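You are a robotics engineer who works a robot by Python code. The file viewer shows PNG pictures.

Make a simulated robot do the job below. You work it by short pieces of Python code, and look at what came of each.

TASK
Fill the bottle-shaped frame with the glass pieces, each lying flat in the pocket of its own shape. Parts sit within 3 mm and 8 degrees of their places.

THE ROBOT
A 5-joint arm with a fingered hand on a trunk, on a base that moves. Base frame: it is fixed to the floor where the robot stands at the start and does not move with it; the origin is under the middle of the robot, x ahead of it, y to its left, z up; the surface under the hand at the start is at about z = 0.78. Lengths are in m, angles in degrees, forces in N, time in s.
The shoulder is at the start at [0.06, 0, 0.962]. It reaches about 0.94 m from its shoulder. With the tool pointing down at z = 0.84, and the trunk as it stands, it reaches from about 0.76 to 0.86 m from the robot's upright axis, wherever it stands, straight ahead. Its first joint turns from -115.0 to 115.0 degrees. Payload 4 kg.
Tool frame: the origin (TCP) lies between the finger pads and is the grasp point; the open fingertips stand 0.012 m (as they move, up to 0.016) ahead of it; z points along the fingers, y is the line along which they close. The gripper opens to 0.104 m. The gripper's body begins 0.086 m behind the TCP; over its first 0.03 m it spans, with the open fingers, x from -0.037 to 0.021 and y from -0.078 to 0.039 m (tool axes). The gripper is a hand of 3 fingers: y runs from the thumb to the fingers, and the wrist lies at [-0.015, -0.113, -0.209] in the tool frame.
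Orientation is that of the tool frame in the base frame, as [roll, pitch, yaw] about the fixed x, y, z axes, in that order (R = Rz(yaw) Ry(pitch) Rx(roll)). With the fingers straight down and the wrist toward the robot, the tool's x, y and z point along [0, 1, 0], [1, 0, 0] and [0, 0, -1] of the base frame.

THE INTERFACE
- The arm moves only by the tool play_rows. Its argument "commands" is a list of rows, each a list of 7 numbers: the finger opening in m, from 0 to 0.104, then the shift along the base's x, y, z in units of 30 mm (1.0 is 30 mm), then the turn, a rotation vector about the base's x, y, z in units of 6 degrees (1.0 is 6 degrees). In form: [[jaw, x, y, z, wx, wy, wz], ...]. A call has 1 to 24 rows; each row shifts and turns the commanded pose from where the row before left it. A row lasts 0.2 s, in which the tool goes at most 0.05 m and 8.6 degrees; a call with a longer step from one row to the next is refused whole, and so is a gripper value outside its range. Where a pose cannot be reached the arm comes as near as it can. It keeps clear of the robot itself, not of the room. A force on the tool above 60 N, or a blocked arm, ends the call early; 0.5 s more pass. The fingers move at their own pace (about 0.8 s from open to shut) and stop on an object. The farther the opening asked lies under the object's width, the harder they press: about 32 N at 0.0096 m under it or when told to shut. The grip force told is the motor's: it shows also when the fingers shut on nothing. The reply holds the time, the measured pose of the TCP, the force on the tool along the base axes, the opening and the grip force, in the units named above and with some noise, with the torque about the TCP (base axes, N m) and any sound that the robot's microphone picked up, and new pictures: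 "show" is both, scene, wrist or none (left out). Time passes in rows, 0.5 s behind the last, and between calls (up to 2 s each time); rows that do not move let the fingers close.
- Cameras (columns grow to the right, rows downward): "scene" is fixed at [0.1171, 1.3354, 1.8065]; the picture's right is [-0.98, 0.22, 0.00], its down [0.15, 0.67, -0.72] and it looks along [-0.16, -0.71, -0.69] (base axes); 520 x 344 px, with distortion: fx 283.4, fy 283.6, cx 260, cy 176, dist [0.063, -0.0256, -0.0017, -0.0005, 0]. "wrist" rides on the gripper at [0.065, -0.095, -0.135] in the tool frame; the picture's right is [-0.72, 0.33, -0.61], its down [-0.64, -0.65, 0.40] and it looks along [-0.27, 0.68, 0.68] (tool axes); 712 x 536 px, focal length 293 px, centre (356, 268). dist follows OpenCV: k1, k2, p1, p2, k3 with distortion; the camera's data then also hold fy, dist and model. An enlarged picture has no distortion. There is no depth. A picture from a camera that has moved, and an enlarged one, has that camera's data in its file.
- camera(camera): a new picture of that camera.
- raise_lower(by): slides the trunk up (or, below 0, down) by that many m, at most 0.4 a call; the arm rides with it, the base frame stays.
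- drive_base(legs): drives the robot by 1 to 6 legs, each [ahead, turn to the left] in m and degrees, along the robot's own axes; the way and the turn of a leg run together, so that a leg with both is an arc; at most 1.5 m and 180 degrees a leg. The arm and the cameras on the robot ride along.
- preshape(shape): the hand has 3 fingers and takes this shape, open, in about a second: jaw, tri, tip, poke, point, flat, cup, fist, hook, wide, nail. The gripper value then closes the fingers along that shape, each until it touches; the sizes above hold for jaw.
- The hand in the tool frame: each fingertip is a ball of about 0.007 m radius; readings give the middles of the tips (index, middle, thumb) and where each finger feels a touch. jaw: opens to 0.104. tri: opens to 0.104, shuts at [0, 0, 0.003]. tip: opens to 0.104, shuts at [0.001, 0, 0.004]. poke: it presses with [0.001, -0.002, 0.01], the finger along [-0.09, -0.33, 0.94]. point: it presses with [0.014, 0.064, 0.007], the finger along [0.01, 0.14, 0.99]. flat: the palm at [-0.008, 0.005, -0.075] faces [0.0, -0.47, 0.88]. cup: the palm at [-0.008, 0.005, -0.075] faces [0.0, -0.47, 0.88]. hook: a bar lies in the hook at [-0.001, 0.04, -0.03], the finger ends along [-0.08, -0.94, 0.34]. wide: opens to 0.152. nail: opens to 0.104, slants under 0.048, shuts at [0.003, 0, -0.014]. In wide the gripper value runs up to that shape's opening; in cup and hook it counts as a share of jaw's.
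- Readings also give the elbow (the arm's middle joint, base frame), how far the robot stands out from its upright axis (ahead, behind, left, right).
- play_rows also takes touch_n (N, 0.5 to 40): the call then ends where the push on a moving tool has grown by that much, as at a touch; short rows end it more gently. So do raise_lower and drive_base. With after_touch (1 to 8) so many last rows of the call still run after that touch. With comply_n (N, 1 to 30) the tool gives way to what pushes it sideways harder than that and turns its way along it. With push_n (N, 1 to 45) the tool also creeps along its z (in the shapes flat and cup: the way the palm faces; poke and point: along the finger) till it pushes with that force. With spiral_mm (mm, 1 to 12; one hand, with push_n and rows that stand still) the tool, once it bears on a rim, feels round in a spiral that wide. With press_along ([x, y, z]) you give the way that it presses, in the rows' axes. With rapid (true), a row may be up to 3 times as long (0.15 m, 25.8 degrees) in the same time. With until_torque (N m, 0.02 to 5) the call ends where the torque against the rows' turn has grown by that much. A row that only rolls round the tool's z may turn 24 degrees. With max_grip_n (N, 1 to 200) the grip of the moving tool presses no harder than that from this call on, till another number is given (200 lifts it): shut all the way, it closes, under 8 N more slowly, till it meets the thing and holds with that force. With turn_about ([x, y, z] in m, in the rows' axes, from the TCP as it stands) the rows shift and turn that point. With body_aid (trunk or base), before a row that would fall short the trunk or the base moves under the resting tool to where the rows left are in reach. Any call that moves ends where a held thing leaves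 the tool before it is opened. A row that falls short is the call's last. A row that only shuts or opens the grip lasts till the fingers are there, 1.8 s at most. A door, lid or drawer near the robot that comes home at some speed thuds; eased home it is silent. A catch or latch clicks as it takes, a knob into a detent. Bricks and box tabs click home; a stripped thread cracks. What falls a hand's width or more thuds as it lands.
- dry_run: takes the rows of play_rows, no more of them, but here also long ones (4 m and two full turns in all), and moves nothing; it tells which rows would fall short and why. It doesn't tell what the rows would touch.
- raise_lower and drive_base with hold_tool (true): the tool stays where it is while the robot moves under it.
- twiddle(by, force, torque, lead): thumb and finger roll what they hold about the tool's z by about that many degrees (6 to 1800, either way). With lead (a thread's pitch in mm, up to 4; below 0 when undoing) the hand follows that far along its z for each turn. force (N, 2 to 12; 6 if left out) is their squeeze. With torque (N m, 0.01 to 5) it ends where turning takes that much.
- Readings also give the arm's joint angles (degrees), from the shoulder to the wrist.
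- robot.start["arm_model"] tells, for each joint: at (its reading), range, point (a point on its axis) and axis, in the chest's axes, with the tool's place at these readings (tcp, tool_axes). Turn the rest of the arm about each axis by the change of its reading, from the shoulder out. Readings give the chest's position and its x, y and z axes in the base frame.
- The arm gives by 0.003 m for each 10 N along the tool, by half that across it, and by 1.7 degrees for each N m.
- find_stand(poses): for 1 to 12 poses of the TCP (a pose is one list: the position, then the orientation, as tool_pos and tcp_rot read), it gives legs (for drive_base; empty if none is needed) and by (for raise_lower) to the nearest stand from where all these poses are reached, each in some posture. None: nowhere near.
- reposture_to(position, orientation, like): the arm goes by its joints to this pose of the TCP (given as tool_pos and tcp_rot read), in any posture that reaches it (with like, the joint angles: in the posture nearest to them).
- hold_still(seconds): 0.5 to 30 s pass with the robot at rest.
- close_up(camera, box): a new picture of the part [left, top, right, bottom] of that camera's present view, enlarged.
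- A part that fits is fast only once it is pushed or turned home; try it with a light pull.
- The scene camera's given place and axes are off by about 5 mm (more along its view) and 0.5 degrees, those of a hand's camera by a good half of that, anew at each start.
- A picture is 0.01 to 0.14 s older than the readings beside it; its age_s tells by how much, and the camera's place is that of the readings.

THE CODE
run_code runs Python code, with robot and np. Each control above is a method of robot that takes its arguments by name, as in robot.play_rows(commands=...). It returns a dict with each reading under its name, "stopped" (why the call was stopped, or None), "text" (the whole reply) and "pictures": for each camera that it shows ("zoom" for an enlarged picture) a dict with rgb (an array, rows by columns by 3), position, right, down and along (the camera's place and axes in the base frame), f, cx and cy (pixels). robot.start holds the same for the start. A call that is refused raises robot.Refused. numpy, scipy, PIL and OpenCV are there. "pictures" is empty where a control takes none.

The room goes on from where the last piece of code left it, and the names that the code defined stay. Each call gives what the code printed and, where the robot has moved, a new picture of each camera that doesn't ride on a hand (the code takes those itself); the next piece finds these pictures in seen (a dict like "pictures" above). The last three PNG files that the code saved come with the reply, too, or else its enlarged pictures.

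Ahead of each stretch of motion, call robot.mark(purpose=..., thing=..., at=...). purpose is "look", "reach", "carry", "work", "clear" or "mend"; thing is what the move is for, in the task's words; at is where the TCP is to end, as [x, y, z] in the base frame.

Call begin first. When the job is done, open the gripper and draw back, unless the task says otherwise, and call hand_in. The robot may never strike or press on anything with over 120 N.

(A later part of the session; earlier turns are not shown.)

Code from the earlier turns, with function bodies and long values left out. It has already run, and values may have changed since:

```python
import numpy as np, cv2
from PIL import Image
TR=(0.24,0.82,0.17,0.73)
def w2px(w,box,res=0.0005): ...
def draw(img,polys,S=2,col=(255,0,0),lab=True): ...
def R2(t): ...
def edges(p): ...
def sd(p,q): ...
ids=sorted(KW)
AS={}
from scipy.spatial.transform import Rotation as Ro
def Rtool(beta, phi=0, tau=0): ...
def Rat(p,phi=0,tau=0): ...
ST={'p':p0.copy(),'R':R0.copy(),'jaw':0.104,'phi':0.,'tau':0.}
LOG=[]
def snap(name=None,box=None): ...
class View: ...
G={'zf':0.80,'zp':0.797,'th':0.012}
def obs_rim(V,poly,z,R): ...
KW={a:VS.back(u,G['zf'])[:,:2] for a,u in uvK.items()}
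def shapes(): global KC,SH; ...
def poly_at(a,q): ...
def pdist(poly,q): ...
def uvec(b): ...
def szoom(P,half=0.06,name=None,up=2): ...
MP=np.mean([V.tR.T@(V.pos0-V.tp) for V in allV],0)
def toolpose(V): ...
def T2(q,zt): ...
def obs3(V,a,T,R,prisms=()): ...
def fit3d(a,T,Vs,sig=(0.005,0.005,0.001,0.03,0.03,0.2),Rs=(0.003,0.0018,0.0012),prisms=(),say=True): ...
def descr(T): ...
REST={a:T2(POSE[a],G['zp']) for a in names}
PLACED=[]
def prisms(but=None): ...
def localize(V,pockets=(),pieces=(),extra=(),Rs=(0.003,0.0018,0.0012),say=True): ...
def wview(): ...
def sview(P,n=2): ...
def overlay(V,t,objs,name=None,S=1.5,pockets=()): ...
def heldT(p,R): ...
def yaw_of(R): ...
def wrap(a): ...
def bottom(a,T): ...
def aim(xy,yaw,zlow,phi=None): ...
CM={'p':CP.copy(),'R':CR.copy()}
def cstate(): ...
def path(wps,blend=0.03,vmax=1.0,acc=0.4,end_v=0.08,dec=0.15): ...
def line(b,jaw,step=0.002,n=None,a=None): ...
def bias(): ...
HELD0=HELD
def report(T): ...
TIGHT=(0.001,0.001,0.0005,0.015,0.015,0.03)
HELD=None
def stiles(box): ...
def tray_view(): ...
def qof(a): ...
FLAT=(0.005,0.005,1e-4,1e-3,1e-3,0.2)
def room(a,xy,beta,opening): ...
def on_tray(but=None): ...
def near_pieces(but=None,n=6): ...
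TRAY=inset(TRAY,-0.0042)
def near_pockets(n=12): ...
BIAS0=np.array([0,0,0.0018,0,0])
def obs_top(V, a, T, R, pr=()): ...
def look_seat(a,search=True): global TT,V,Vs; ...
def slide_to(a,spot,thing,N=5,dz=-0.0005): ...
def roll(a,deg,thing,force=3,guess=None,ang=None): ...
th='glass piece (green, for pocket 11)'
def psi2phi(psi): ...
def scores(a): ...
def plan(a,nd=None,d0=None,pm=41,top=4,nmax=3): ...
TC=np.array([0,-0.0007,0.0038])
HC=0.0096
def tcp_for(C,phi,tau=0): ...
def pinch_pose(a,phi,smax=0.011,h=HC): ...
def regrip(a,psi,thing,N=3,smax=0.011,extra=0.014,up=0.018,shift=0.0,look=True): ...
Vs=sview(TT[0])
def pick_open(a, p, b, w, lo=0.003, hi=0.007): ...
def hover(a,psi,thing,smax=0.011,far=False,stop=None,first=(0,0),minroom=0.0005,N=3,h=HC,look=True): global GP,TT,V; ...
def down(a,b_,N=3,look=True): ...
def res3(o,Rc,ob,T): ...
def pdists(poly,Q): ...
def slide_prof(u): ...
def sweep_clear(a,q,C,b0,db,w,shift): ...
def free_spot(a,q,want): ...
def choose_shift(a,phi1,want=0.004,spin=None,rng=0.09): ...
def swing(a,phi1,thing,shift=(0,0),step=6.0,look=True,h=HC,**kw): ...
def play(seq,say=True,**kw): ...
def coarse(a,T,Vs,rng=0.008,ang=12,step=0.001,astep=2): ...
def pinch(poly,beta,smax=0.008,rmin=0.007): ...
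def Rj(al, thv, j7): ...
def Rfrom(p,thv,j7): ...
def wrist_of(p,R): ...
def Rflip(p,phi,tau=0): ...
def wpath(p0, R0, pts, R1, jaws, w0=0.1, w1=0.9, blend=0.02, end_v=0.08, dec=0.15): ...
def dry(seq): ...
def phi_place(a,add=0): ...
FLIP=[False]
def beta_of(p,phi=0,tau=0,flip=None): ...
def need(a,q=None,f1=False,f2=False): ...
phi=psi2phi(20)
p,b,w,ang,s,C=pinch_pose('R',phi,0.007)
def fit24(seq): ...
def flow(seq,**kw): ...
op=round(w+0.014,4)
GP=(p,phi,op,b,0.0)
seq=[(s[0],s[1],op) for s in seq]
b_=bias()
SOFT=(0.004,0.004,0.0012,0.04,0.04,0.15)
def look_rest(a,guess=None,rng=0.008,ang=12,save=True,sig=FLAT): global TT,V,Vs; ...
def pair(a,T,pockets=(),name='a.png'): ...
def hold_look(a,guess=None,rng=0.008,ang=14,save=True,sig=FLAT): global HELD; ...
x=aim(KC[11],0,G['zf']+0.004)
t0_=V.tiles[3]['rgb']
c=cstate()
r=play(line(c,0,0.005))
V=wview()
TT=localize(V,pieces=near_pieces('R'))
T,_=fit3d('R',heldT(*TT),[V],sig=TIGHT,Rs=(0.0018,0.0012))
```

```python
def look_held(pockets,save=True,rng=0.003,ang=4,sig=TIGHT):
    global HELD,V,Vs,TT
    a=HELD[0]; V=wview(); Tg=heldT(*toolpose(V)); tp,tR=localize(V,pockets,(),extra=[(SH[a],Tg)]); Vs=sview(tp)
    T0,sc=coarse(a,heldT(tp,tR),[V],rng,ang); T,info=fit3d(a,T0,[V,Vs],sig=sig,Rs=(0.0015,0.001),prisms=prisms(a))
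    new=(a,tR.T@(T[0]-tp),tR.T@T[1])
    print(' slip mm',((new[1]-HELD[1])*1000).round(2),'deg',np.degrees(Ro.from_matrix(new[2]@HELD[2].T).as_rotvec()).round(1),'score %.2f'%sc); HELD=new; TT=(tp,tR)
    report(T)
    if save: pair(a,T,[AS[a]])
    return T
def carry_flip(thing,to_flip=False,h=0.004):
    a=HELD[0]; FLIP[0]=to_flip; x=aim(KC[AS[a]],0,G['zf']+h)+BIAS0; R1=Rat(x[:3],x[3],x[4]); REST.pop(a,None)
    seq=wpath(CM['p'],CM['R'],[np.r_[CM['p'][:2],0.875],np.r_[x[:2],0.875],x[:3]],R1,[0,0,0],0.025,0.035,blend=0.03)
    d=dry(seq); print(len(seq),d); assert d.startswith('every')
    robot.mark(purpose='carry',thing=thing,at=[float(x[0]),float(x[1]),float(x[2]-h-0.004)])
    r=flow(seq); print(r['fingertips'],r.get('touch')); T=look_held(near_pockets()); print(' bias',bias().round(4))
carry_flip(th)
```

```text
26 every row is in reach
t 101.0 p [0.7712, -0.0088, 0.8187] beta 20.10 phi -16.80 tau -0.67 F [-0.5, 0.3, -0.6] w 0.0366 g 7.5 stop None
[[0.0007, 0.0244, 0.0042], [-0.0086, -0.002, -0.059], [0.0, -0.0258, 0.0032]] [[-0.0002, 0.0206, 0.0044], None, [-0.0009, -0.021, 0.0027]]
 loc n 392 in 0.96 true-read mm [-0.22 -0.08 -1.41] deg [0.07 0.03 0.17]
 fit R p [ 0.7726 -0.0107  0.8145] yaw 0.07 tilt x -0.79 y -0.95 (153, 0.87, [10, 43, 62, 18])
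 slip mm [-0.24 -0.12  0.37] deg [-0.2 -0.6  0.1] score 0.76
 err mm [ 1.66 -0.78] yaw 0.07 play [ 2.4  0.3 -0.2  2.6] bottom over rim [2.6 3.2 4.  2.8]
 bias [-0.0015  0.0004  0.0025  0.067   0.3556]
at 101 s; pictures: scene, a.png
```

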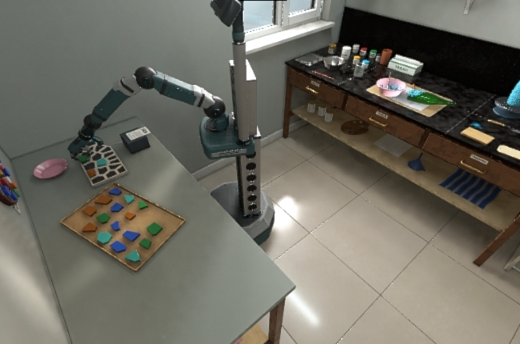

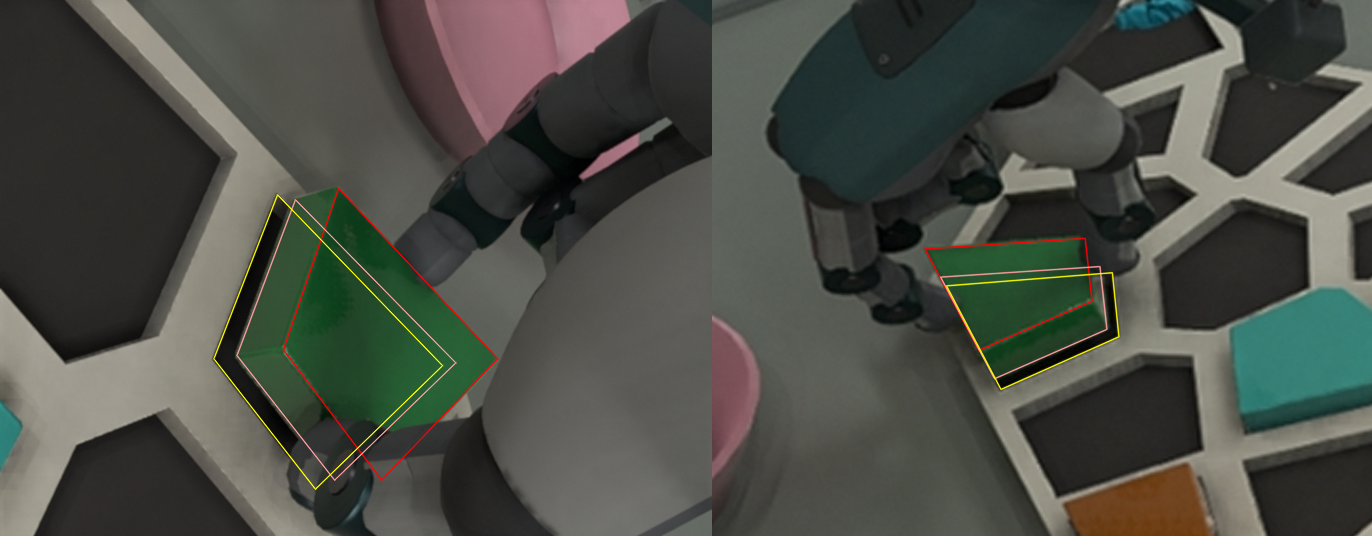

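```python
BM=np.array([-0.0009,0.0012])
def target(h,k=0.45):
    a=HELD[0]; T=heldT(*TT); b=bias(); c=cstate(); x=aim(KC[AS[a]],0,G['zf']+h)
    if abs(yaw_of(T[1]))<0.7 and abs(x[4]-(c[4]-b[4]))<1.6:
        cb=T[0]+T[1]@[0,0,-G['th']*0.75]; x=c-b; x[:2]+=KC[AS[a]]-cb[:2]; x[2]+=G['zf']+h-bottom(a,T)[:,2].min()
    b[:2]=k*b[:2]+(1-k)*BM; return x+b
def minplay(T=None):
    a=HELD[0]; T=T or heldT(*TT); t,n,d,L=edges(KW[AS[a]]); return ((d-(bottom(a,T)[:,:2]@n.T).max(0))[L>0.008]).min()
def near(h=0.001,k=0.45):
    play(line(target(h,k),0,0.0015)); T=look_held(near_pockets()); print(' bias',bias().round(4)); return T
def sink(depth=0.006,k=0.8,corr=True):
    a=HELD[0]; h=bottom(a,heldT(*TT))[:,2].min()-G['zf']; c=target(min(h,0.001),k) if corr else cstate(); c2=c.copy(); c2[2]-=depth
    r=play((line(c,0,n=2) if corr else [])+line(c2,0,0.001,a=c),touch_n=1.6); print(r.get('touch'))
    T=look_held(near_pockets(),sig=(0.001,0.001,0.0008,0.03,0.03,0.03)); print(' bias',bias().round(4)); return T
T=near()
```

```text
t 102.0 p [0.7701, -0.0073, 0.8167] beta 20.30 phi -16.80 tau -0.67 F [-0.3, -0.2, -1.2] w 0.0364 g 6.7 stop None
 loc n 395 in 0.96 true-read mm [-0.09 -0.38 -0.6 ] deg [ 0.09  0.02 -0.03]
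 fit R p [ 0.7717 -0.0097  0.8134] yaw 0.51 tilt x -1.49 y -0.79 (150, 0.92, [10, 45, 60, 23])
 slip mm [-0.21  0.04  0.  ] deg [ 0.3 -0.6 -0.5] score 0.79
 err mm [0.77 0.14] yaw 0.52 play [ 1.6  1.  -0.1  1.2] bottom over rim [1.3 2.3 3.1 1.3]
 bias [-0.0019  0.0004  0.0021  0.0552  0.3773]
at 102 s; pictures: scene, a.png
```

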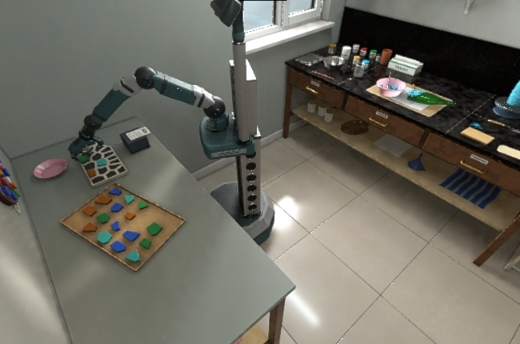

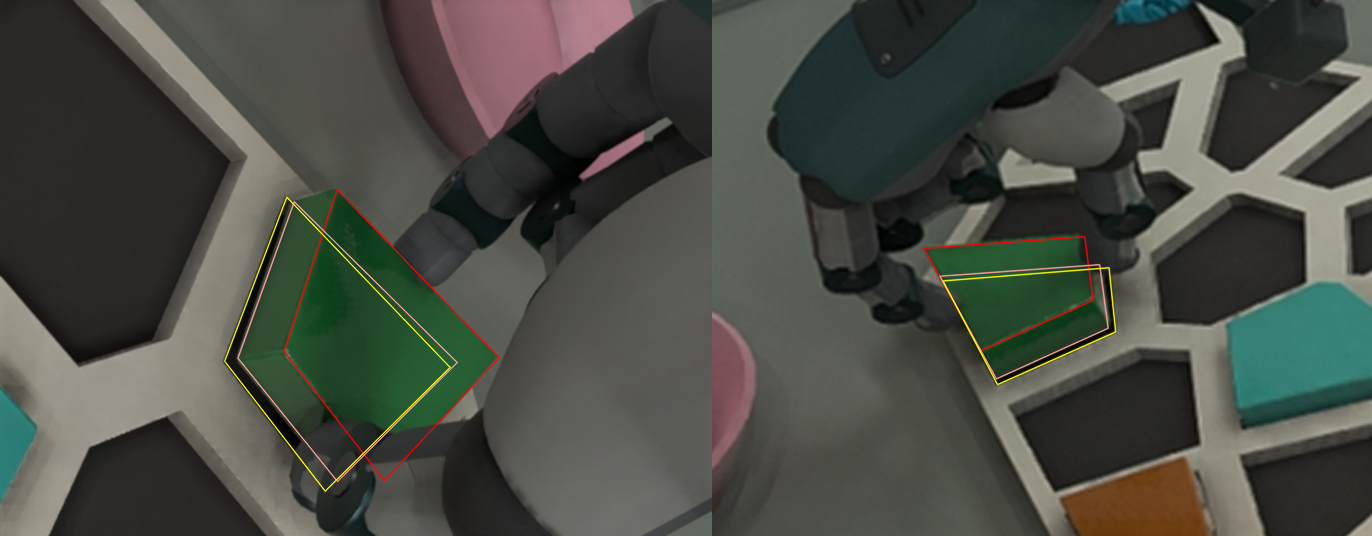

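```python
T=sink(0.007,k=0.9)
```

```text
t 104.3 p [0.7671, -0.0059, 0.8135] beta 20.30 phi -16.80 tau -0.67 F [0.4, -0.6, 0.8] w 0.0357 g 7.2 stop stopped in row 9: the force on the tool changed by as much as was asked; the commanded pose now lies on the row's line, as far along as the tool got
   aim now [ 0.7676 -0.0072  0.8143]
[[-0.0001, 0.02, 0.004], None, [-0.0023, -0.0206, 0.003]]
 loc n 394 in 0.94 true-read mm [ 1.05 -1.34 -0.37] deg [ 0.15 -0.02  0.03]
 fit R p [ 0.77   -0.0092  0.8104] yaw 0.17 tilt x 0.36 y -0.20 (151, 0.91, [13, 40, 51, 34])
 slip mm [0.06 0.12 0.03] deg [0.1 1.9 0.4] score 0.75
 err mm [-1.08  0.96] yaw 0.17 play [ 0.1  1.8  1.4 -0.4] bottom over rim [-1.  -1.2 -1.  -0.8]
 bias [-0.0006 -0.      0.0012  0.0121  0.43  ]
at 104 s; pictures: scene, a.png
```

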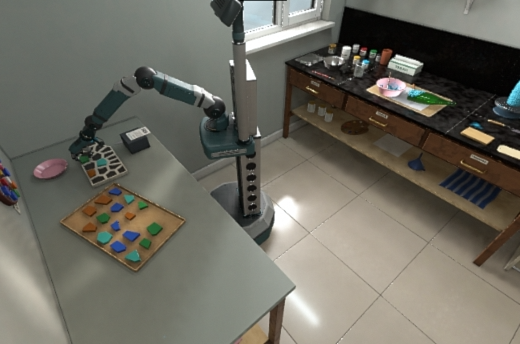

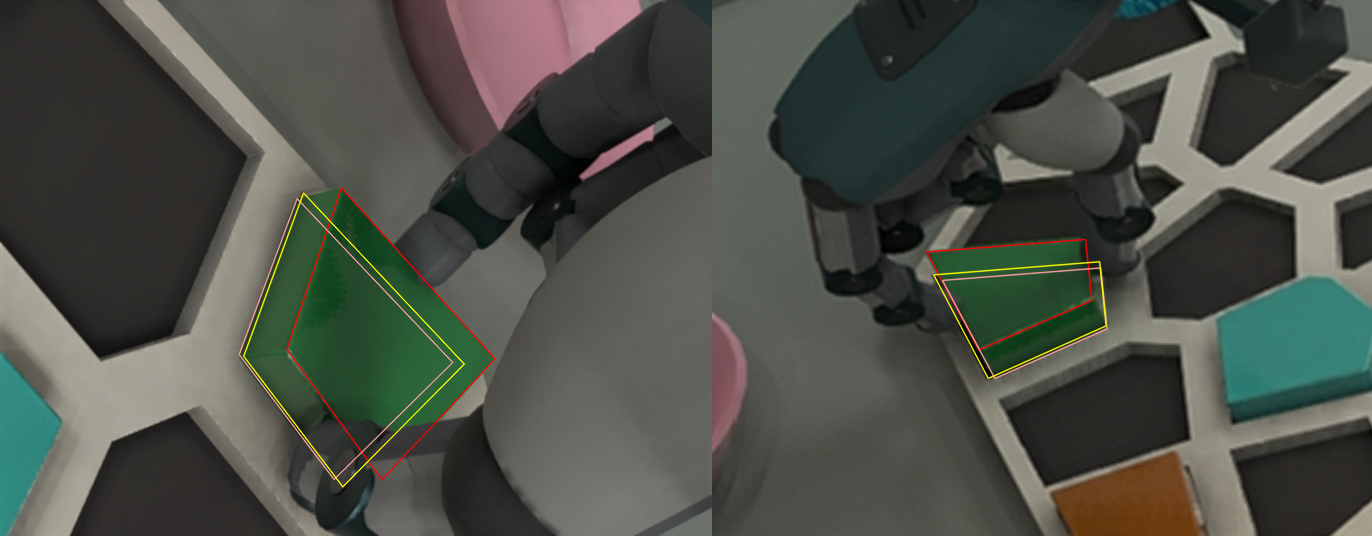

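```python
def slip_in(gain=1.0,depth=0.005):
    a=HELD[0]; T=heldT(*TT); e=(T[0]+T[1]@[0,0,-G['th']*0.75])[:2]-KC[AS[a]]; c=cstate(); c[:2]-=gain*e; c[2]-=0.0003; c2=c.copy(); c2[2]-=depth
    r=play(line(c,0,n=3)+line(c2,0,0.001,a=c),touch_n=2.0); print(r.get('touch'))
    T=look_held(near_pockets(),sig=(0.001,0.001,0.0008,0.03,0.03,0.03)); print(' bias',bias().round(4)); return T
T=slip_in()
```

```text
t 106.4 p [0.7683, -0.0079, 0.8117] beta 20.27 phi -16.80 tau -0.57 F [0.0, 1.0, 1.3] w 0.0357 g 7.1 stop stopped in row 8: the force on the tool changed by as much as was asked; the commanded pose now lies on the row's line, as far along as the tool got
   aim now [ 0.7689 -0.0082  0.8125]
[[-0.0006, 0.0192, 0.004], None, [-0.0001, -0.0221, 0.0036]]
 loc n 391 in 0.93 true-read mm [ 1.03 -0.87 -0.54] deg [ 0.09 -0.02 -0.02]
 fit R p [ 0.7723 -0.0112  0.8077] yaw -0.48 tilt x -1.16 y 0.05 (143, 0.85, [9, 42, 51, 20])
 slip mm [-0.67  0.87  0.94] deg [ 0.8 -1.3  0.4] score 0.75
 err mm [ 1.2  -1.37] yaw -0.48 play [ 1.7 -0.6  0.3  2.7] bottom over rim [-3.9 -3.2 -3.2 -4.3]
 bias [-0.0005  0.0006  0.0013  0.0682  0.3188]
at 106 s; pictures: scene, a.png
```

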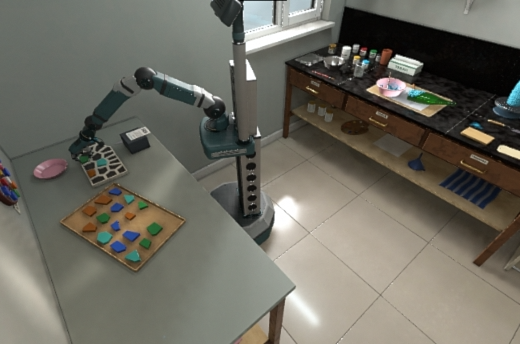

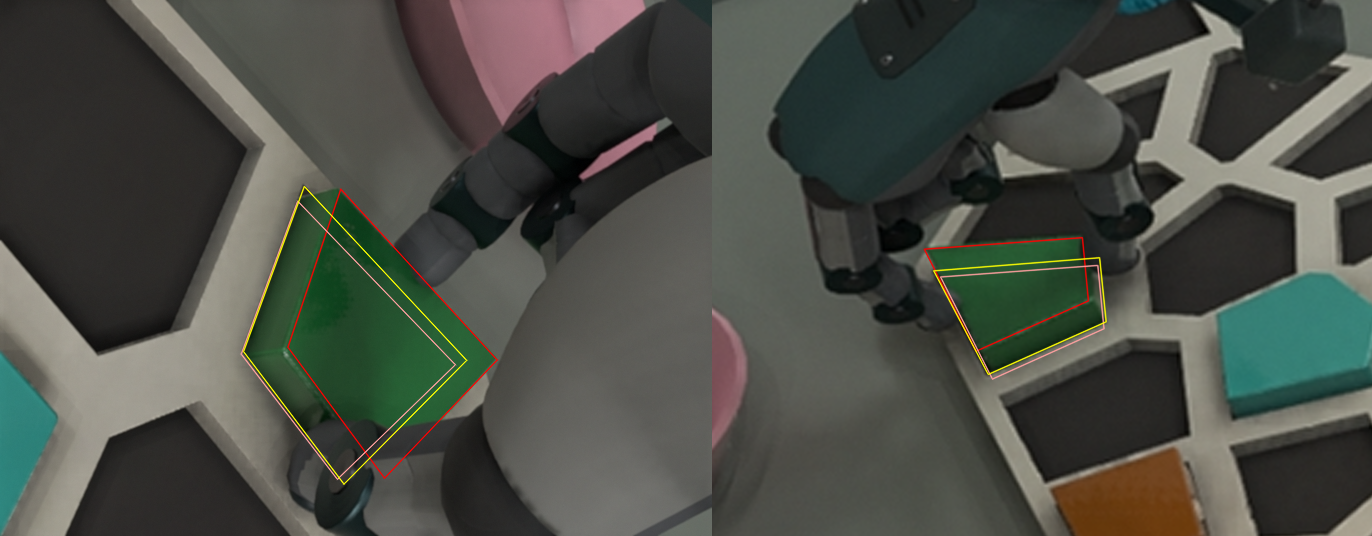

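```python
_obs3=obs3
def obs_both(V,a,T,R,pr=()):
    o1=_obs3(V,a,T,R,pr); o2=obs_top(V,a,T,R,pr); out=[]
    if o1 is not None:
        zb=bottom(a,T)[:,2]; ze=np.minimum(zb,np.roll(zb,-1)); inpk=np.linalg.norm(T[0][:2]-KC[AS[a]])<0.02
        k=(o1[3]<0)&((ze[o1[4]]>G['zf']+0.0003)|(not inpk))
        if k.any(): out.append(tuple(x[k] for x in o1))
    if o2 is not None: out.append(o2)
    return tuple(np.concatenate(x) for x in zip(*out)) if out else None
obs3=obs_both
def release(thing,more=0.008):
    global HELD
    a=HELD[0]; robot.mark(purpose='clear',thing=thing,at=[float(v) for v in CM['p']])
    r=play(line(cstate(),round(ST['r']['width']+more,4),n=1)); print(r.get('touch'))
    HELD=None; REST[a]=(np.r_[KC[AS[a]],G['zs']],np.eye(3)); PLACED.append(a); look_seat(a)
V=wview(); T,_=fit3d('R',heldT(*TT),[V,Vs],sig=(0.001,0.001,0.0008,0.03,0.03,0.03),Rs=(0.0015,0.001)) if localize(V,near_pockets(),extra=[(SH['R'],heldT(*TT))]) else 0; report(T)
release(th)
```

```text
loc n 397 in 0.92 true-read mm [ 1.04 -0.89 -0.55] deg [ 0.09 -0.03 -0.01]
 fit R p [ 0.7724 -0.0113  0.8073] yaw -0.48 tilt x -1.63 y -0.81 (154, 0.84, [6, 42, 48, 34])
 err mm [ 1.4  -1.54] yaw -0.46 play [ 1.9 -0.7  0.2  3. ] bottom over rim [-4.8 -3.7 -2.9 -4.9]
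t 107.5 p [0.7683, -0.0078, 0.8115] beta 20.17 phi -16.80 tau -0.57 F [0.3, 0.1, 0.1] w 0.0436 g 0.0 stop None
None
 loc n 390 in 0.94 true-read mm [ 1.1  -0.9  -0.56] deg [ 0.09 -0.09  0.09]
 seat R 180 d mm [-0.3 -0.7] yaw 0.1 top over rim [8.  7.8 7.5 7.8] (167, 0.95, [12, 48, 67, 31])
 seat R 225 d mm [-0.3 -0.7] yaw 0.2 top over rim [8.  7.9 7.6 7.8] (160, 0.94, [11, 40, 67, 33])
 seat R None d mm [ 1.7 -1. ] yaw 0.3 top over rim [5.7 5.5 5.7 6. ] (126, 0.9, [12, 1, 69, 31])
at 108 s; pictures: scene, a.png
```

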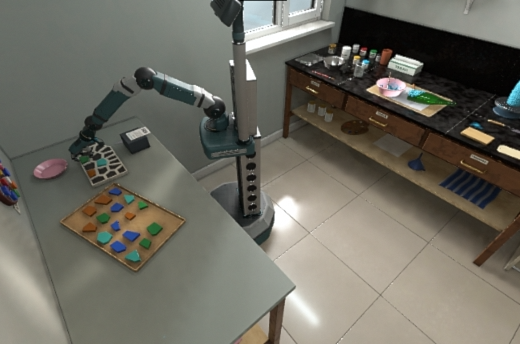

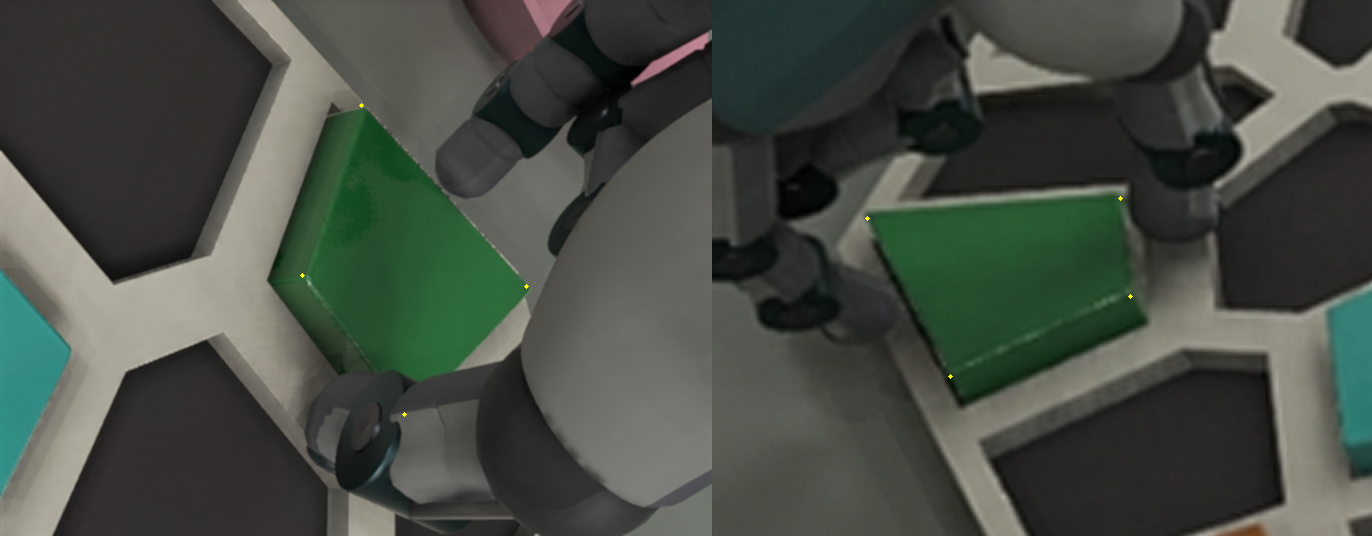

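```python
G['zs']=G['zf']+0.0071
def look_held(pockets,save=True,rng=0.002,ang=4,sig=(0.0007,0.0007,0.0003,0.02,0.02,0.03)):
    global HELD,V,Vs,TT
    a=HELD[0]; V=wview(); Tg=heldT(*toolpose(V)); tp,tR=localize(V,pockets,(),extra=[(SH[a],Tg)]); Vs=sview(tp); TT=(tp,tR)
    T0=(tp+tR@HELD0[1],tR@HELD[2]); T1,sc=coarse(a,T0,[V],rng,ang)
    if np.linalg.norm(T1[0]-T0[0])>0.0015 or abs(wrap(yaw_of(T1[1])-yaw_of(T0[1])))>2.5: T0=T1; print(' (coarse moved)')
    T,info=fit3d(a,T0,[V,Vs],sig=sig,Rs=(0.0013,0.001),prisms=prisms(a))
    HELD=(a,tR.T@(T[0]-tp),tR.T@T[1])
    print(' since pick: mm',((HELD[1]-HELD0[1])*1000).round(2),'deg',np.degrees(Ro.from_matrix(HELD[2]@HELD0[2].T).as_rotvec()).round(1),'score %.2f'%sc)
    report(T)
    if save: pair(a,T,[AS[a]])
    return T
th='glass piece (green, for pocket 7)'
def hover_ease(a,psi,thing,gap=0.005,first=(0,0)):
    global GP,V,TT
    phi=psi2phi(psi); p,b,w,ang,s,C=pinch_pose(a,phi); op=round(w+0.010,4); u=uvec(b)
    p=p+np.r_[u*(op/2+0.0075-w/2-gap),0]; tc=p[:2]-u*(op/2+0.0075)
    print(a,'phi %.1f w %.4f ang %.0f s %.3f'%(phi,w,ang,s),'thumb to rim %.4f to piece %.4f'%(-sd(TRAY,tc[None])[0],pdist(poly_at(a,qof(a)),tc)),room(a,p[:2]+0.016*u,b,op))
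    GP=(p,phi,op,b,w); robot.mark(purpose='reach',thing=thing,at=[float(v) for v in p+np.r_[0.013*u,0]])
    c0=cstate(); z=p[2]+0.0165
    flow(path([(c0[0]+first[0],c0[1]+first[1],c0[2]+0.045,c0[3],c0[4],ST['jaw']),(*p[:2],z+0.035,phi,0,op),(*p[:2],z,phi,0,op)],blend=[0.025,0.03]))
    V=wview(); TT=localize(V,pieces=near_pieces()); print(' bias',bias().round(4)); print(ST['r']['fingertips'])
hover_ease('S',-20,th)
t=snap('a.png',[200,200,480,480])
```

```text
S phi 15.9 w 0.0463 ang 7 s 0.000 thumb to rim 0.0060 to piece 0.0044 [(51.1, 'N'), (9.8, 'rim')]
t 112.0 p [0.3405, 0.4993, 0.8154] beta 37.92 phi 16.00 tau -0.29 F [0.1, 0.3, -0.4] w 0.0546 g 0.0 stop None
 loc n 259 in 0.75 true-read mm [ 0.79  0.78 -0.29] deg [-0.05 -0.08  0.05]
 bias [2.000e-04 6.000e-04 1.000e-03 3.600e-03 3.237e-01]
[[0.0, 0.0348, 0.0036], [-0.0087, -0.0038, -0.0481], [0.0002, -0.0357, 0.0033]]
at 112 s; pictures: scene, a.png
```

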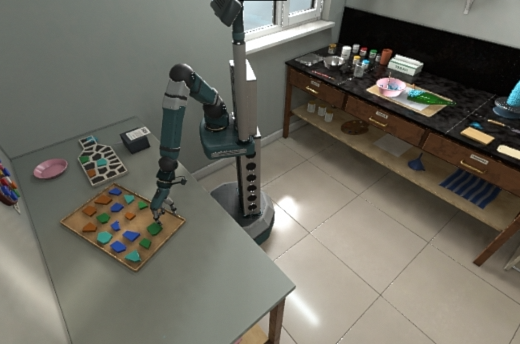

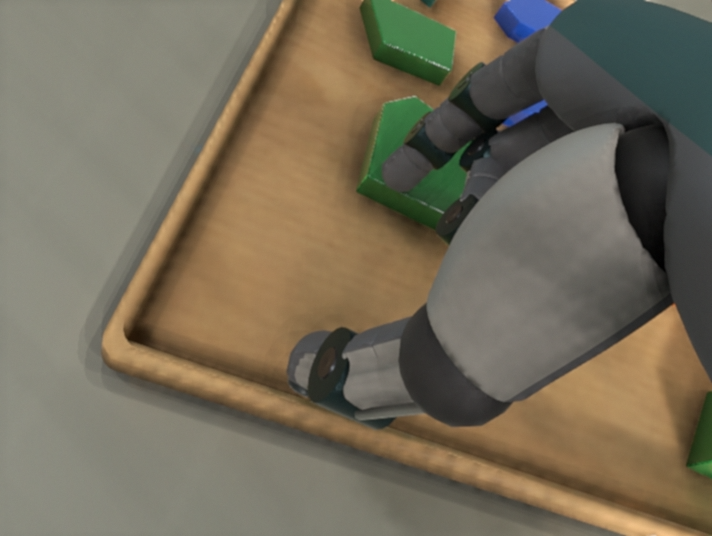

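```python
for l in LOG:
    if 91<l['time_s']<92.5: print(l['text'])
VT=tray_view(); tv=VT.top(TR,G['zp'])
d_={a:w2px(poly_at(a,qof(a)),TR) for a in on_tray()}; d_['t']=w2px(TRAY,TR)
Image.fromarray(draw(tv,d_,1)).save('a.png')
A=np.array([39.3,-23]); B=np.array([-40,154.3])
for u in np.linspace(0,1,6):
    w_=A+(B-A)*u; p=np.array([0.4075,0.447,0.87-0.04*u]); R=Rfrom(p,*w_); print(w_.round(),[(p+R@np.array(t)).round(3) for t in ([0,0.035,0.004],[0,-0.035,0.004],MP)])
```

```text
time_s: 91.9
tool_pos: [0.4072, 0.4467, 0.8152]
tcp_rot: [179.8, 16.2, -17.9]
force: [-0.5, 0.4, 0.3]
wrist_torque: [0.0, 0.01, 0.0]
width: 0.0527
grip_force: 0.1
shape: tip
fingertips: [[-0.0005, 0.0346, 0.0047], [-0.0098, -0.0036, -0.0475], [-0.0002, -0.0352, 0.0028]]
joint angles: [-52.0, 75.1, 0.0, 31.0, 0.0, 114.1, 154.3]
elbow: [0.2669, 0.2659, 1.0816]
joints allow a turn about the tool's z of: [0.0, 0.0]
trunk travel left (down, up): [-0.545, 0.445]
robot x, y, heading: [0.0024, -0.0015, -0.2]
stands out: [0.559, 0.286, 0.609, 0.326]
chest position: [-0.0006, -0.0001, 1.0332]
chest axes: [[1.0, 0.0, 0.0], [0.0, 1.0, -0.0002], [0.0, 0.0002, 1.0]]
[ 39. -23.] [array([0.42 , 0.48 , 0.866]), array([0.397, 0.414, 0.866]), array([0.285, 0.39 , 0.984])]
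[23. 12.] [array([0.433, 0.468, 0.85 ]), array([0.38 , 0.425, 0.867]), array([0.329, 0.45 , 1.021])]
[ 8. 48.] [array([0.435, 0.45 , 0.832]), array([0.376, 0.445, 0.869]), array([0.397, 0.495, 1.024])]
[-8. 83.] [array([0.426, 0.43 , 0.822]), array([0.384, 0.466, 0.864]), array([0.464, 0.515, 1.   ])]
[-24. 119.] [array([0.411, 0.416, 0.821]), array([0.401, 0.48 , 0.848]), array([0.51 , 0.513, 0.966])]
[-40. 154.] [array([0.396, 0.414, 0.826]), array([0.417, 0.481, 0.826]), array([0.532, 0.507, 0.941])]
at 112 s; pictures: a.png
```

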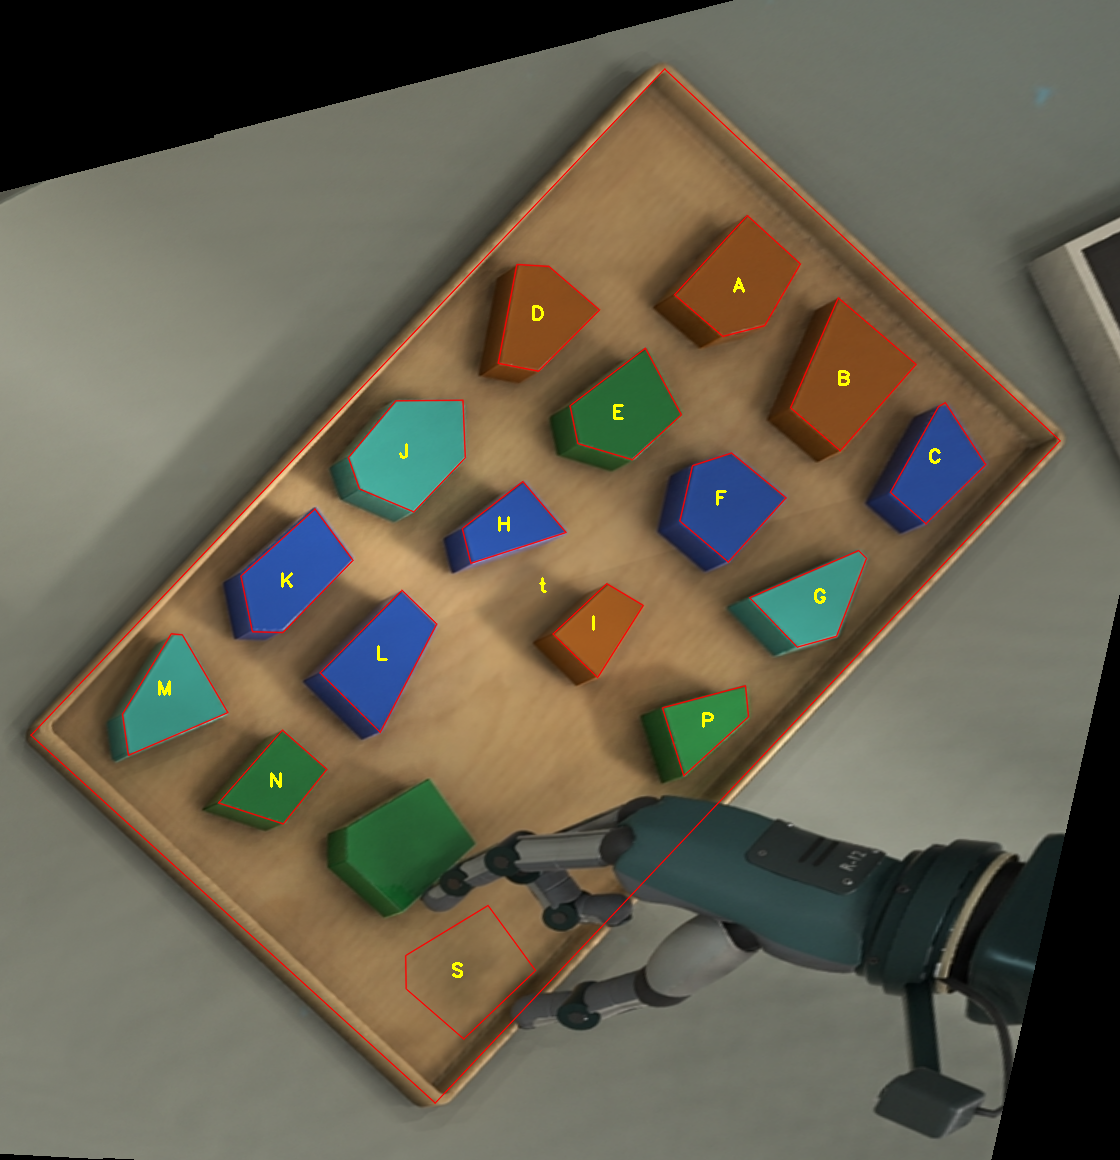

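```python
look_rest('S',[0.397,0.527,-160],0.012,14); print(need('S'),need('S',f2=False,f1=True))
def survey(say=False):
    # check with the fixed camera that everything lies where I think
    global VT,VF
    VT=tray_view(); VF=View(stiles((72,130,128,186)),'scene'); out=[]
    for a in on_tray():
        T,info=fit3d(a,REST[a],[VT],sig=FLAT,Rs=(0.002,0.0012),prisms=prisms(a),say=False)
        d=np.linalg.norm(T[0]-REST[a][0])*1000
        if info is None or info[0]*info[1]<45 or info[1]<0.75 or d>1.2: out.append((a,round(d,1),info))
        elif say: print(a,round(d,1),info)
    for a in PLACED:
        T,info=fit3d(a,(np.r_[KC[AS[a]],G['zs']],np.eye(3)),[VF],sig=(0.001,0.001,1e-4,1e-3,1e-3,0.03),Rs=(0.002,0.0012),prisms=prisms(a),say=False)
        d=np.linalg.norm(T[0][:2]-KC[AS[a]])*1000
        if info is None or info[0]*info[1]<35 or info[1]<0.7 or d>1.7: out.append((a,'placed',round(d,1),info))
        elif say: print(a,'placed',round(d,1),info)
    K=[]
    for k in ids:
        i,uv=obs_rim(VF,KW[k],G['zf'],0.002); t,n,d,L=edges(KW[k]); K+=list((VF.back(uv,G['zf'])[:,:2]*n[i]).sum(1)-d[i])
    print('survey: doubtful',out,'frame edges',len(K),'median off mm %.2f'%(np.median(np.abs(K))*1000)); return out
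survey(True)
for psi in (-28,-24,-20,-16):
    p,b,w,ang,s,C=pinch_pose('S',psi2phi(psi)); print(psi,'w %.4f ang %.0f s %.3f'%(w,ang,s),room('S',p[:2],b,w))
print(plan('S',pm=43))
```

```text
loc n 258 in 0.74 true-read mm [ 0.81  0.78 -0.31] deg [-0.04 -0.08  0.05]
 fit S p [0.3982 0.5265 0.7982] yaw -162.70 tilt x -0.01 y -0.01 (181, 0.76, [7, 22, 49, 38, 22])
  score 0.54
-144.09852672132297 38.666905583212156
A 0.2 (111, 0.82, [18, 11, 17, 19, 26])
B 0.1 (172, 0.89, [30, 70, 19, 34])
C 0.0 (99, 0.87, [30, 13, 23, 20, 0])
G 0.1 (138, 0.81, [23, 0, 65, 20, 4])
I 0.1 (89, 1.0, [34, 24, 10, 21])
J 0.0 (103, 0.88, [22, 20, 15, 18, 1, 15])
L 0.5 (99, 0.82, [12, 1, 32, 36])
N 0.3 (74, 0.99, [1, 38, 19, 15])
P 0.2 (95, 1.0, [40, 25, 6, 24])
S 0.0 (113, 0.81, [2, 13, 32, 22, 22])
O placed 0.9 (92, 0.75, [1, 5, 0, 15, 26, 22])
Q placed 1.0 (68, 0.76, [0, 19, 33, 0])
R placed 1.0 (56, 0.91, [0, 0, 32, 19])
survey: doubtful [('D', np.float64(0.1), (127, 0.7, [18, 6, 36, 11, 18])), ('E', np.float64(0.5), (113, 0.46, [16, 2, 21, 3, 10])), ('F', np.float64(0.0), (117, 0.74, [19, 9, 16, 18, 24])), ('H', np.float64(0.5), (47, 0.79, [18, 1, 14, 4])), ('K', np.float64(0.7), (103, 0.73, [27, 7, 23, 17, 1])), ('M', np.float64(0.3), (107, 0.61, [26, 0, 0, 18, 21]))] frame edges 1137 median off mm 0.15
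-28 w 0.0474 ang 17 s 0.000 [(18.3, 'L'), (57.1, 'rim')]
-24 w 0.0467 ang 13 s 0.000 [(18.6, 'N'), (57.1, 'rim')]
-20 w 0.0464 ang 9 s 0.000 [(17.1, 'N'), (57.1, 'rim')]
-16 w 0.0464 ang 8 s 0.000 [(15.7, 'N'), (57.0, 'rim')]
[(147, [(-6, -43, 19), (39, -37, 7), (39, 8, 16)], None), (168, [(-6, -43, 19), (39, -37, 7), (37, 6, 18)], (10, 14))]
at 112 s; pictures: a.png
```

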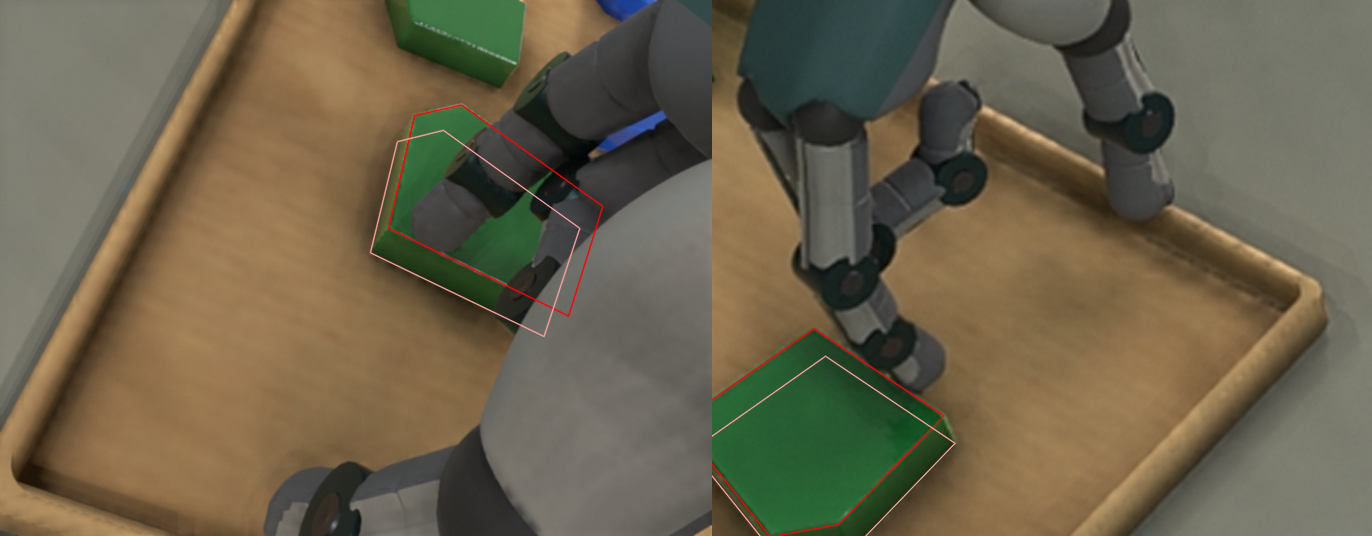

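```python
def obs_both(V,a,T,R,pr=()):
    o1=_obs3(V,a,T,R,pr)
    if np.linalg.norm(T[0][:2]-KC[AS[a]])>0.02: return o1
    o2=obs_top(V,a,T,R,pr); out=[]
    if o1 is not None:
        zb=bottom(a,T)[:,2]; ze=np.minimum(zb,np.roll(zb,-1)); k=(o1[3]<0)&(ze[o1[4]]>G['zf']+0.0003)
        if k.any(): out.append(tuple(x[k] for x in o1))
    if o2 is not None: out.append(o2)
    return tuple(np.concatenate(x) for x in zip(*out)) if out else None
obs3=obs_both
def survey():
    global VT,VF
    VT=tray_view(); VF=View(stiles((72,130,128,186)),'scene'); out=[]
    for a in on_tray():
        T,info=fit3d(a,REST[a],[VT],sig=FLAT,Rs=(0.002,0.0012),prisms=prisms(a),say=False); d=float(np.linalg.norm(T[0]-REST[a][0])*1000)
        if info is None or info[0]*info[1]<28 or d>1.3: out.append((a,round(d,1),info))
    for a in PLACED:
        T,info=fit3d(a,(np.r_[KC[AS[a]],G['zs']],np.eye(3)),[VF],sig=(0.001,0.001,1e-4,1e-3,1e-3,0.03),Rs=(0.002,0.0012),prisms=prisms(a),say=False); d=float(np.linalg.norm(T[0][:2]-KC[AS[a]])*1000)
        if info is None or info[0]*info[1]<25 or d>1.8: out.append((a,'placed',round(d,1),info))
    K=[]
    for k in ids:
        i,uv=obs_rim(VF,KW[k],G['zf'],0.002); t,n,d,L=edges(KW[k]); K+=list((VF.back(uv,G['zf'])[:,:2]*n[i]).sum(1)-d[i])
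    print('survey: doubtful',out,'frame edges',len(K),'median off mm %.2f'%(np.median(np.abs(K))*1000)); return out
def swing(a,phi1,thing,shift=(0,0),step=6.0,look=True,h=HC,**kw):
    tp,tR=TT; c0=cstate(); C0=CM['p']+CM['R']@TC; Ct=tp+tR@TC; q=qof(a); b0=ST['beta']
    dC=np.r_[shift,np.clip(G['floor']+h-Ct[2],-0.0006,0.0002)]
    def pose(u):
        p_=c0[3]+(phi1-c0[3])*u; t_=c0[4]; P=tcp_for(C0+dC*slide_prof(u),p_,t_); return P,Rat(P,p_,t_),0.0
    us=np.linspace(0,1,60); L=[pose(u) for u in us]; Ps=np.array([l[0] for l in L]); Rs=Ro.from_matrix([l[1] for l in L])
    S=np.r_[0,np.cumsum(np.maximum(np.degrees((Rs[1:]*Rs[:-1].inv()).magnitude())/step,np.linalg.norm(np.diff(Ps,axis=0),axis=1)/0.016))]
    n=min(24,int(np.ceil(S[-1]))+2); v=np.minimum(1,np.minimum(np.arange(1,n+1)/2,np.arange(n,0,-1)/3)); seq=[pose(u) for u in np.interp(np.cumsum(v)/v.sum()*S[-1],S,us)]
    robot.mark(purpose='work',thing=thing,at=[float(v) for v in seq[-1][0]])
    r=play(seq,**kw); print(r['fingertips'],r.get('touch'))
    db=wrap(ST['beta']-b0); g=np.r_[(Ct+dC)[:2]+R2(np.radians(db))@(q[:2]-Ct[:2]),q[2]+db]; print(' expect',g.round(4))
    hold_look(a,g,0.006,10,sig=SOFT)
    if r['stopped']: raise RuntimeError('stopped in the swing')
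def hover(a,psi,thing,smax=0.011,far=False,stop=None,first=(0,0),minroom=0.0005,h=HC):
    global GP,V,TT
    phi=psi2phi(psi); p,b,w,ang,s,C=pinch_pose(a,phi,smax,h); op,sh,slack,rm=pick_open(a,p,b,w); p=p+np.r_[sh*uvec(b),0]
    print(a,'pinch phi %.1f w %.4f ang %.0f s %.3f open %.4f slack %.4f'%(phi,w,ang,s,op,slack),rm)
    assert slack>=minroom,'no room'
    GP=(p,phi,op,b,sh); stop=slack<0.003 if stop is None else stop
    robot.mark(purpose='reach',thing=thing,at=[float(v) for v in p])
    c0=cstate(); seq=[]; o0=ST['jaw']; z=p[2]+0.0165
    if o0==0: o0=round(ST['r']['width']+0.009,4); seq=line(c0,o0,n=1)
    if far: wp=[(c0[0]+first[0],c0[1]+first[1],c0[2]+0.045,c0[3],c0[4],o0),(*p[:2],z+0.035,phi,0,op),(*p[:2],z,phi,0,op)]; bl=[0.025,0.03]
    else: wp=[(*c0[:2],max(z+0.004,c0[2]+0.001),c0[3],c0[4],o0),(*p[:2],z+0.004,phi,0,op),(*p[:2],z,phi,0,op)]; bl=[0.007,0.004]
    flow(seq+path(wp,blend=bl,vmax=1.0,end_v=0.07,dec=0.15))
    V=wview(); TT=localize(V,pieces=near_pieces()); b_=bias(); print(' bias',b_.round(4))
    T,info=fit3d(a,REST[a],[V,sview(TT[0])],sig=FLAT,Rs=(0.002,0.0012),prisms=prisms(a))
    assert info is not None and info[0]*info[1]>25 and np.linalg.norm(T[0]-REST[a][0])<0.0025,'piece not where expected'
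    return b_
b_=hover('S',-18,th); down('S',b_)
pe=phi_place('S',180); C=(TT[0]+TT[1]@TC)[:2]; spot=np.array([0.404,0.448]); d=spot-C
db=beta_of([*spot,0.8],pe)-ST['beta']; cl=sweep_clear('S',qof('S'),C,ST['beta'],db,0.047,d); print(pe,db,cl)
assert cl>0.002
swing('S',pe,th,d)
```

```text
S pinch phi 14.2 w 0.0463 ang 6 s 0.000 open 0.0603 slack 0.0094 [(16.4, 'N'), (57.0, 'rim')]
t 113.3 p [0.3984, 0.5263, 0.8156] beta 36.83 phi 14.20 tau -0.29 F [0.7, -1.5, 0.4] w 0.0595 g 0.1 stop None
 loc n 304 in 0.91 true-read mm [-0.14  1.21  0.11] deg [-0.01 -0.12  0.22]
 bias [ 0.0009 -0.0015  0.0004  0.0589  0.381 ]
 fit S p [0.3982 0.5264 0.7983] yaw -162.73 tilt x -0.02 y -0.02 (150, 0.97, [31, 16, 23, 41, 34])
t 114.5 p [0.4, 0.525, 0.7999] beta 36.90 phi 14.20 tau -0.39 F [0.5, -0.3, -0.5] w 0.0595 g 0.1 stop None
t 116.0 p [0.4001, 0.5248, 0.8002] beta 36.90 phi 14.20 tau -0.39 F [-0.6, 0.4, 0.2] w 0.0434 g 3.5 stop None
[[-0.0006, 0.0281, 0.0037], [-0.0087, -0.004, -0.051], [0.0002, -0.031, 0.0032]] [[0.0008, 0.0218, 0.0042], None, [0.0012, -0.0242, 0.0022]]
 loc n 254 in 0.92 true-read mm [-0.16  1.28  0.5 ] deg [-0.08 -0.07  0.07]
 fit S p [0.3971 0.526  0.7983] yaw -162.61 tilt x -0.01 y -0.01 (126, 0.91, [27, 16, 22, 26, 24])
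  score 0.58
 in hand mm [ 1.  -2.4  2.7] tips over floor [10.8, 11.1] need -144.1 bias [-2.000e-04 -1.100e-03 -3.000e-04  7.500e-02  3.983e-01]
-12.245294446325198 31.069659341186274 0.004679682279377494
t 118.6 p [0.4042, 0.447, 0.8007] beta 68.06 phi -12.40 tau -0.29 F [0.7, -0.8, 0.2] w 0.043 g 3.0 stop None
[[-0.0001, 0.0277, 0.0042], [-0.0086, -0.0047, -0.0527], [0.0002, -0.031, 0.0032]] [[0.0012, 0.0217, 0.0048], None, [0.0013, -0.0247, 0.0035]]
 expect [   0.4027    0.4467 -131.4497]
 loc n 106 in 0.92 true-read mm [-2.78  0.32 -0.21] deg [-0.1   0.01  0.12]
 fit S p [0.3997 0.4454 0.7987] yaw -132.87 tilt x 0.58 y -0.16 (139, 0.81, [32, 14, 22, 33, 12])
  score 0.37
 in hand mm [ 1.2 -2.4  1.5] tips over floor [10.2, 10.9] need -178.7 bias [ 0.0019  0.0005 -0.0006  0.1874  0.1985]
at 119 s; pictures: scene, a.png
```

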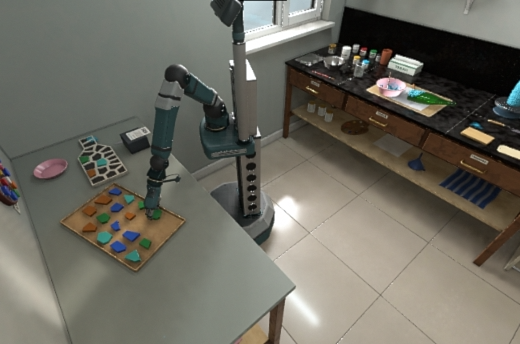

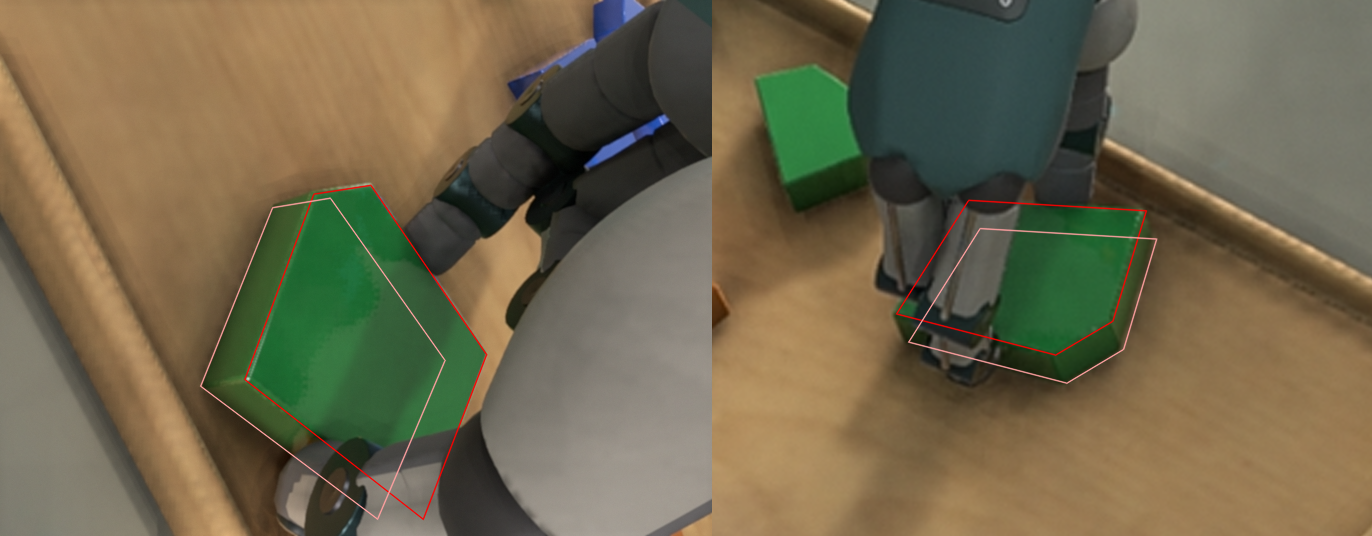

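```python
def down(a,b_,N=3,look=True):
    p,phi,op,b,sh=GP; c1=np.r_[p,phi,0]+np.r_[0.6*b_[:2],0.6*b_[2],0,0]
    r=play(line(c1,op,0.005),touch_n=3)
    if r['stopped']: print(r.get('touch')); raise RuntimeError('touched on the way down')
    c2=c1.copy(); c2[:2]-=sh*uvec(b)
    r=play(line(c2,op,n=1)*int(abs(sh)>0.0007)+line(c2,0.0,n=1,a=c2),max_grip_n=N); print(r['fingertips'],r.get('touch'))
    if look: hold_look(a)
def hover_flip(a,psi,thing,smax=0.007):
    global GP,V,TT
    REST[a]=T2(qof(a),G['zp']); c0=cstate(); o0=round(ST['r']['width']+0.007,4); s0=line(c0,o0,n=1); fl=FLIP[0]
    FLIP[0]=not fl; phi=psi2phi(psi); p,b,w,ang,s,C=pinch_pose(a,phi,smax); op,sh,slack,rm=pick_open(a,p,b,w); p=p+np.r_[sh*uvec(b),0]
    print(a,'pinch phi %.1f w %.4f ang %.0f s %.3f open %.4f slack %.4f'%(phi,w,ang,s,op,slack),rm)
    ph=p+[0,0,0.0165]; R1=Rat(ph,phi); seq=wpath(CM['p'],CM['R'],[np.r_[CM['p'][:2],0.872],np.r_[p[:2]+0.001,0.873],ph],R1,[o0,op,op],0.028,0.02,blend=0.002)
    d=dry(seq+[(p,R1,op)]); print(len(seq),d)
    if not(d.startswith('every') and slack>0.0005): FLIP[0]=fl; raise RuntimeError('no')
    GP=(p,phi,op,b,sh); robot.mark(purpose='reach',thing=thing,at=[float(v) for v in p])
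    FLIP[0]=fl; play(s0); FLIP[0]=not fl; flow(seq)
    V=wview(); TT=localize(V,pieces=near_pieces(a)); b_=bias(); print(' bias',b_.round(4))
    T,info=fit3d(a,REST[a],[V,sview(TT[0])],sig=FLAT,Rs=(0.003,0.002,0.0012),prisms=prisms(a)); dd=T[0]-REST[a][0]; REST[a]=T
    assert np.linalg.norm(dd)<0.003; GP=(p+np.r_[dd[:2],0],phi,op,b,sh); return b_
b_=hover_flip('S',14,th)
survey()
```

```text
S pinch phi -10.8 w 0.0463 ang 6 s 0.000 open 0.0563 slack -0.0004 [(2.6, 'rim'), (57.1, 'rim')]
30 every row is in reach
Traceback (most recent call last):
  File "code74", line 22, in <module>
    b_=hover_flip('S',14,th)
  File "code74", line 16, in hover_flip
    if not(d.startswith('every') and slack>0.0005): FLIP[0]=fl; raise RuntimeError('no')
                                                                ^^^^^^^^^^^^^^^^^^^^^^^^
RuntimeError: no
at 119 s; pictures: scene
```

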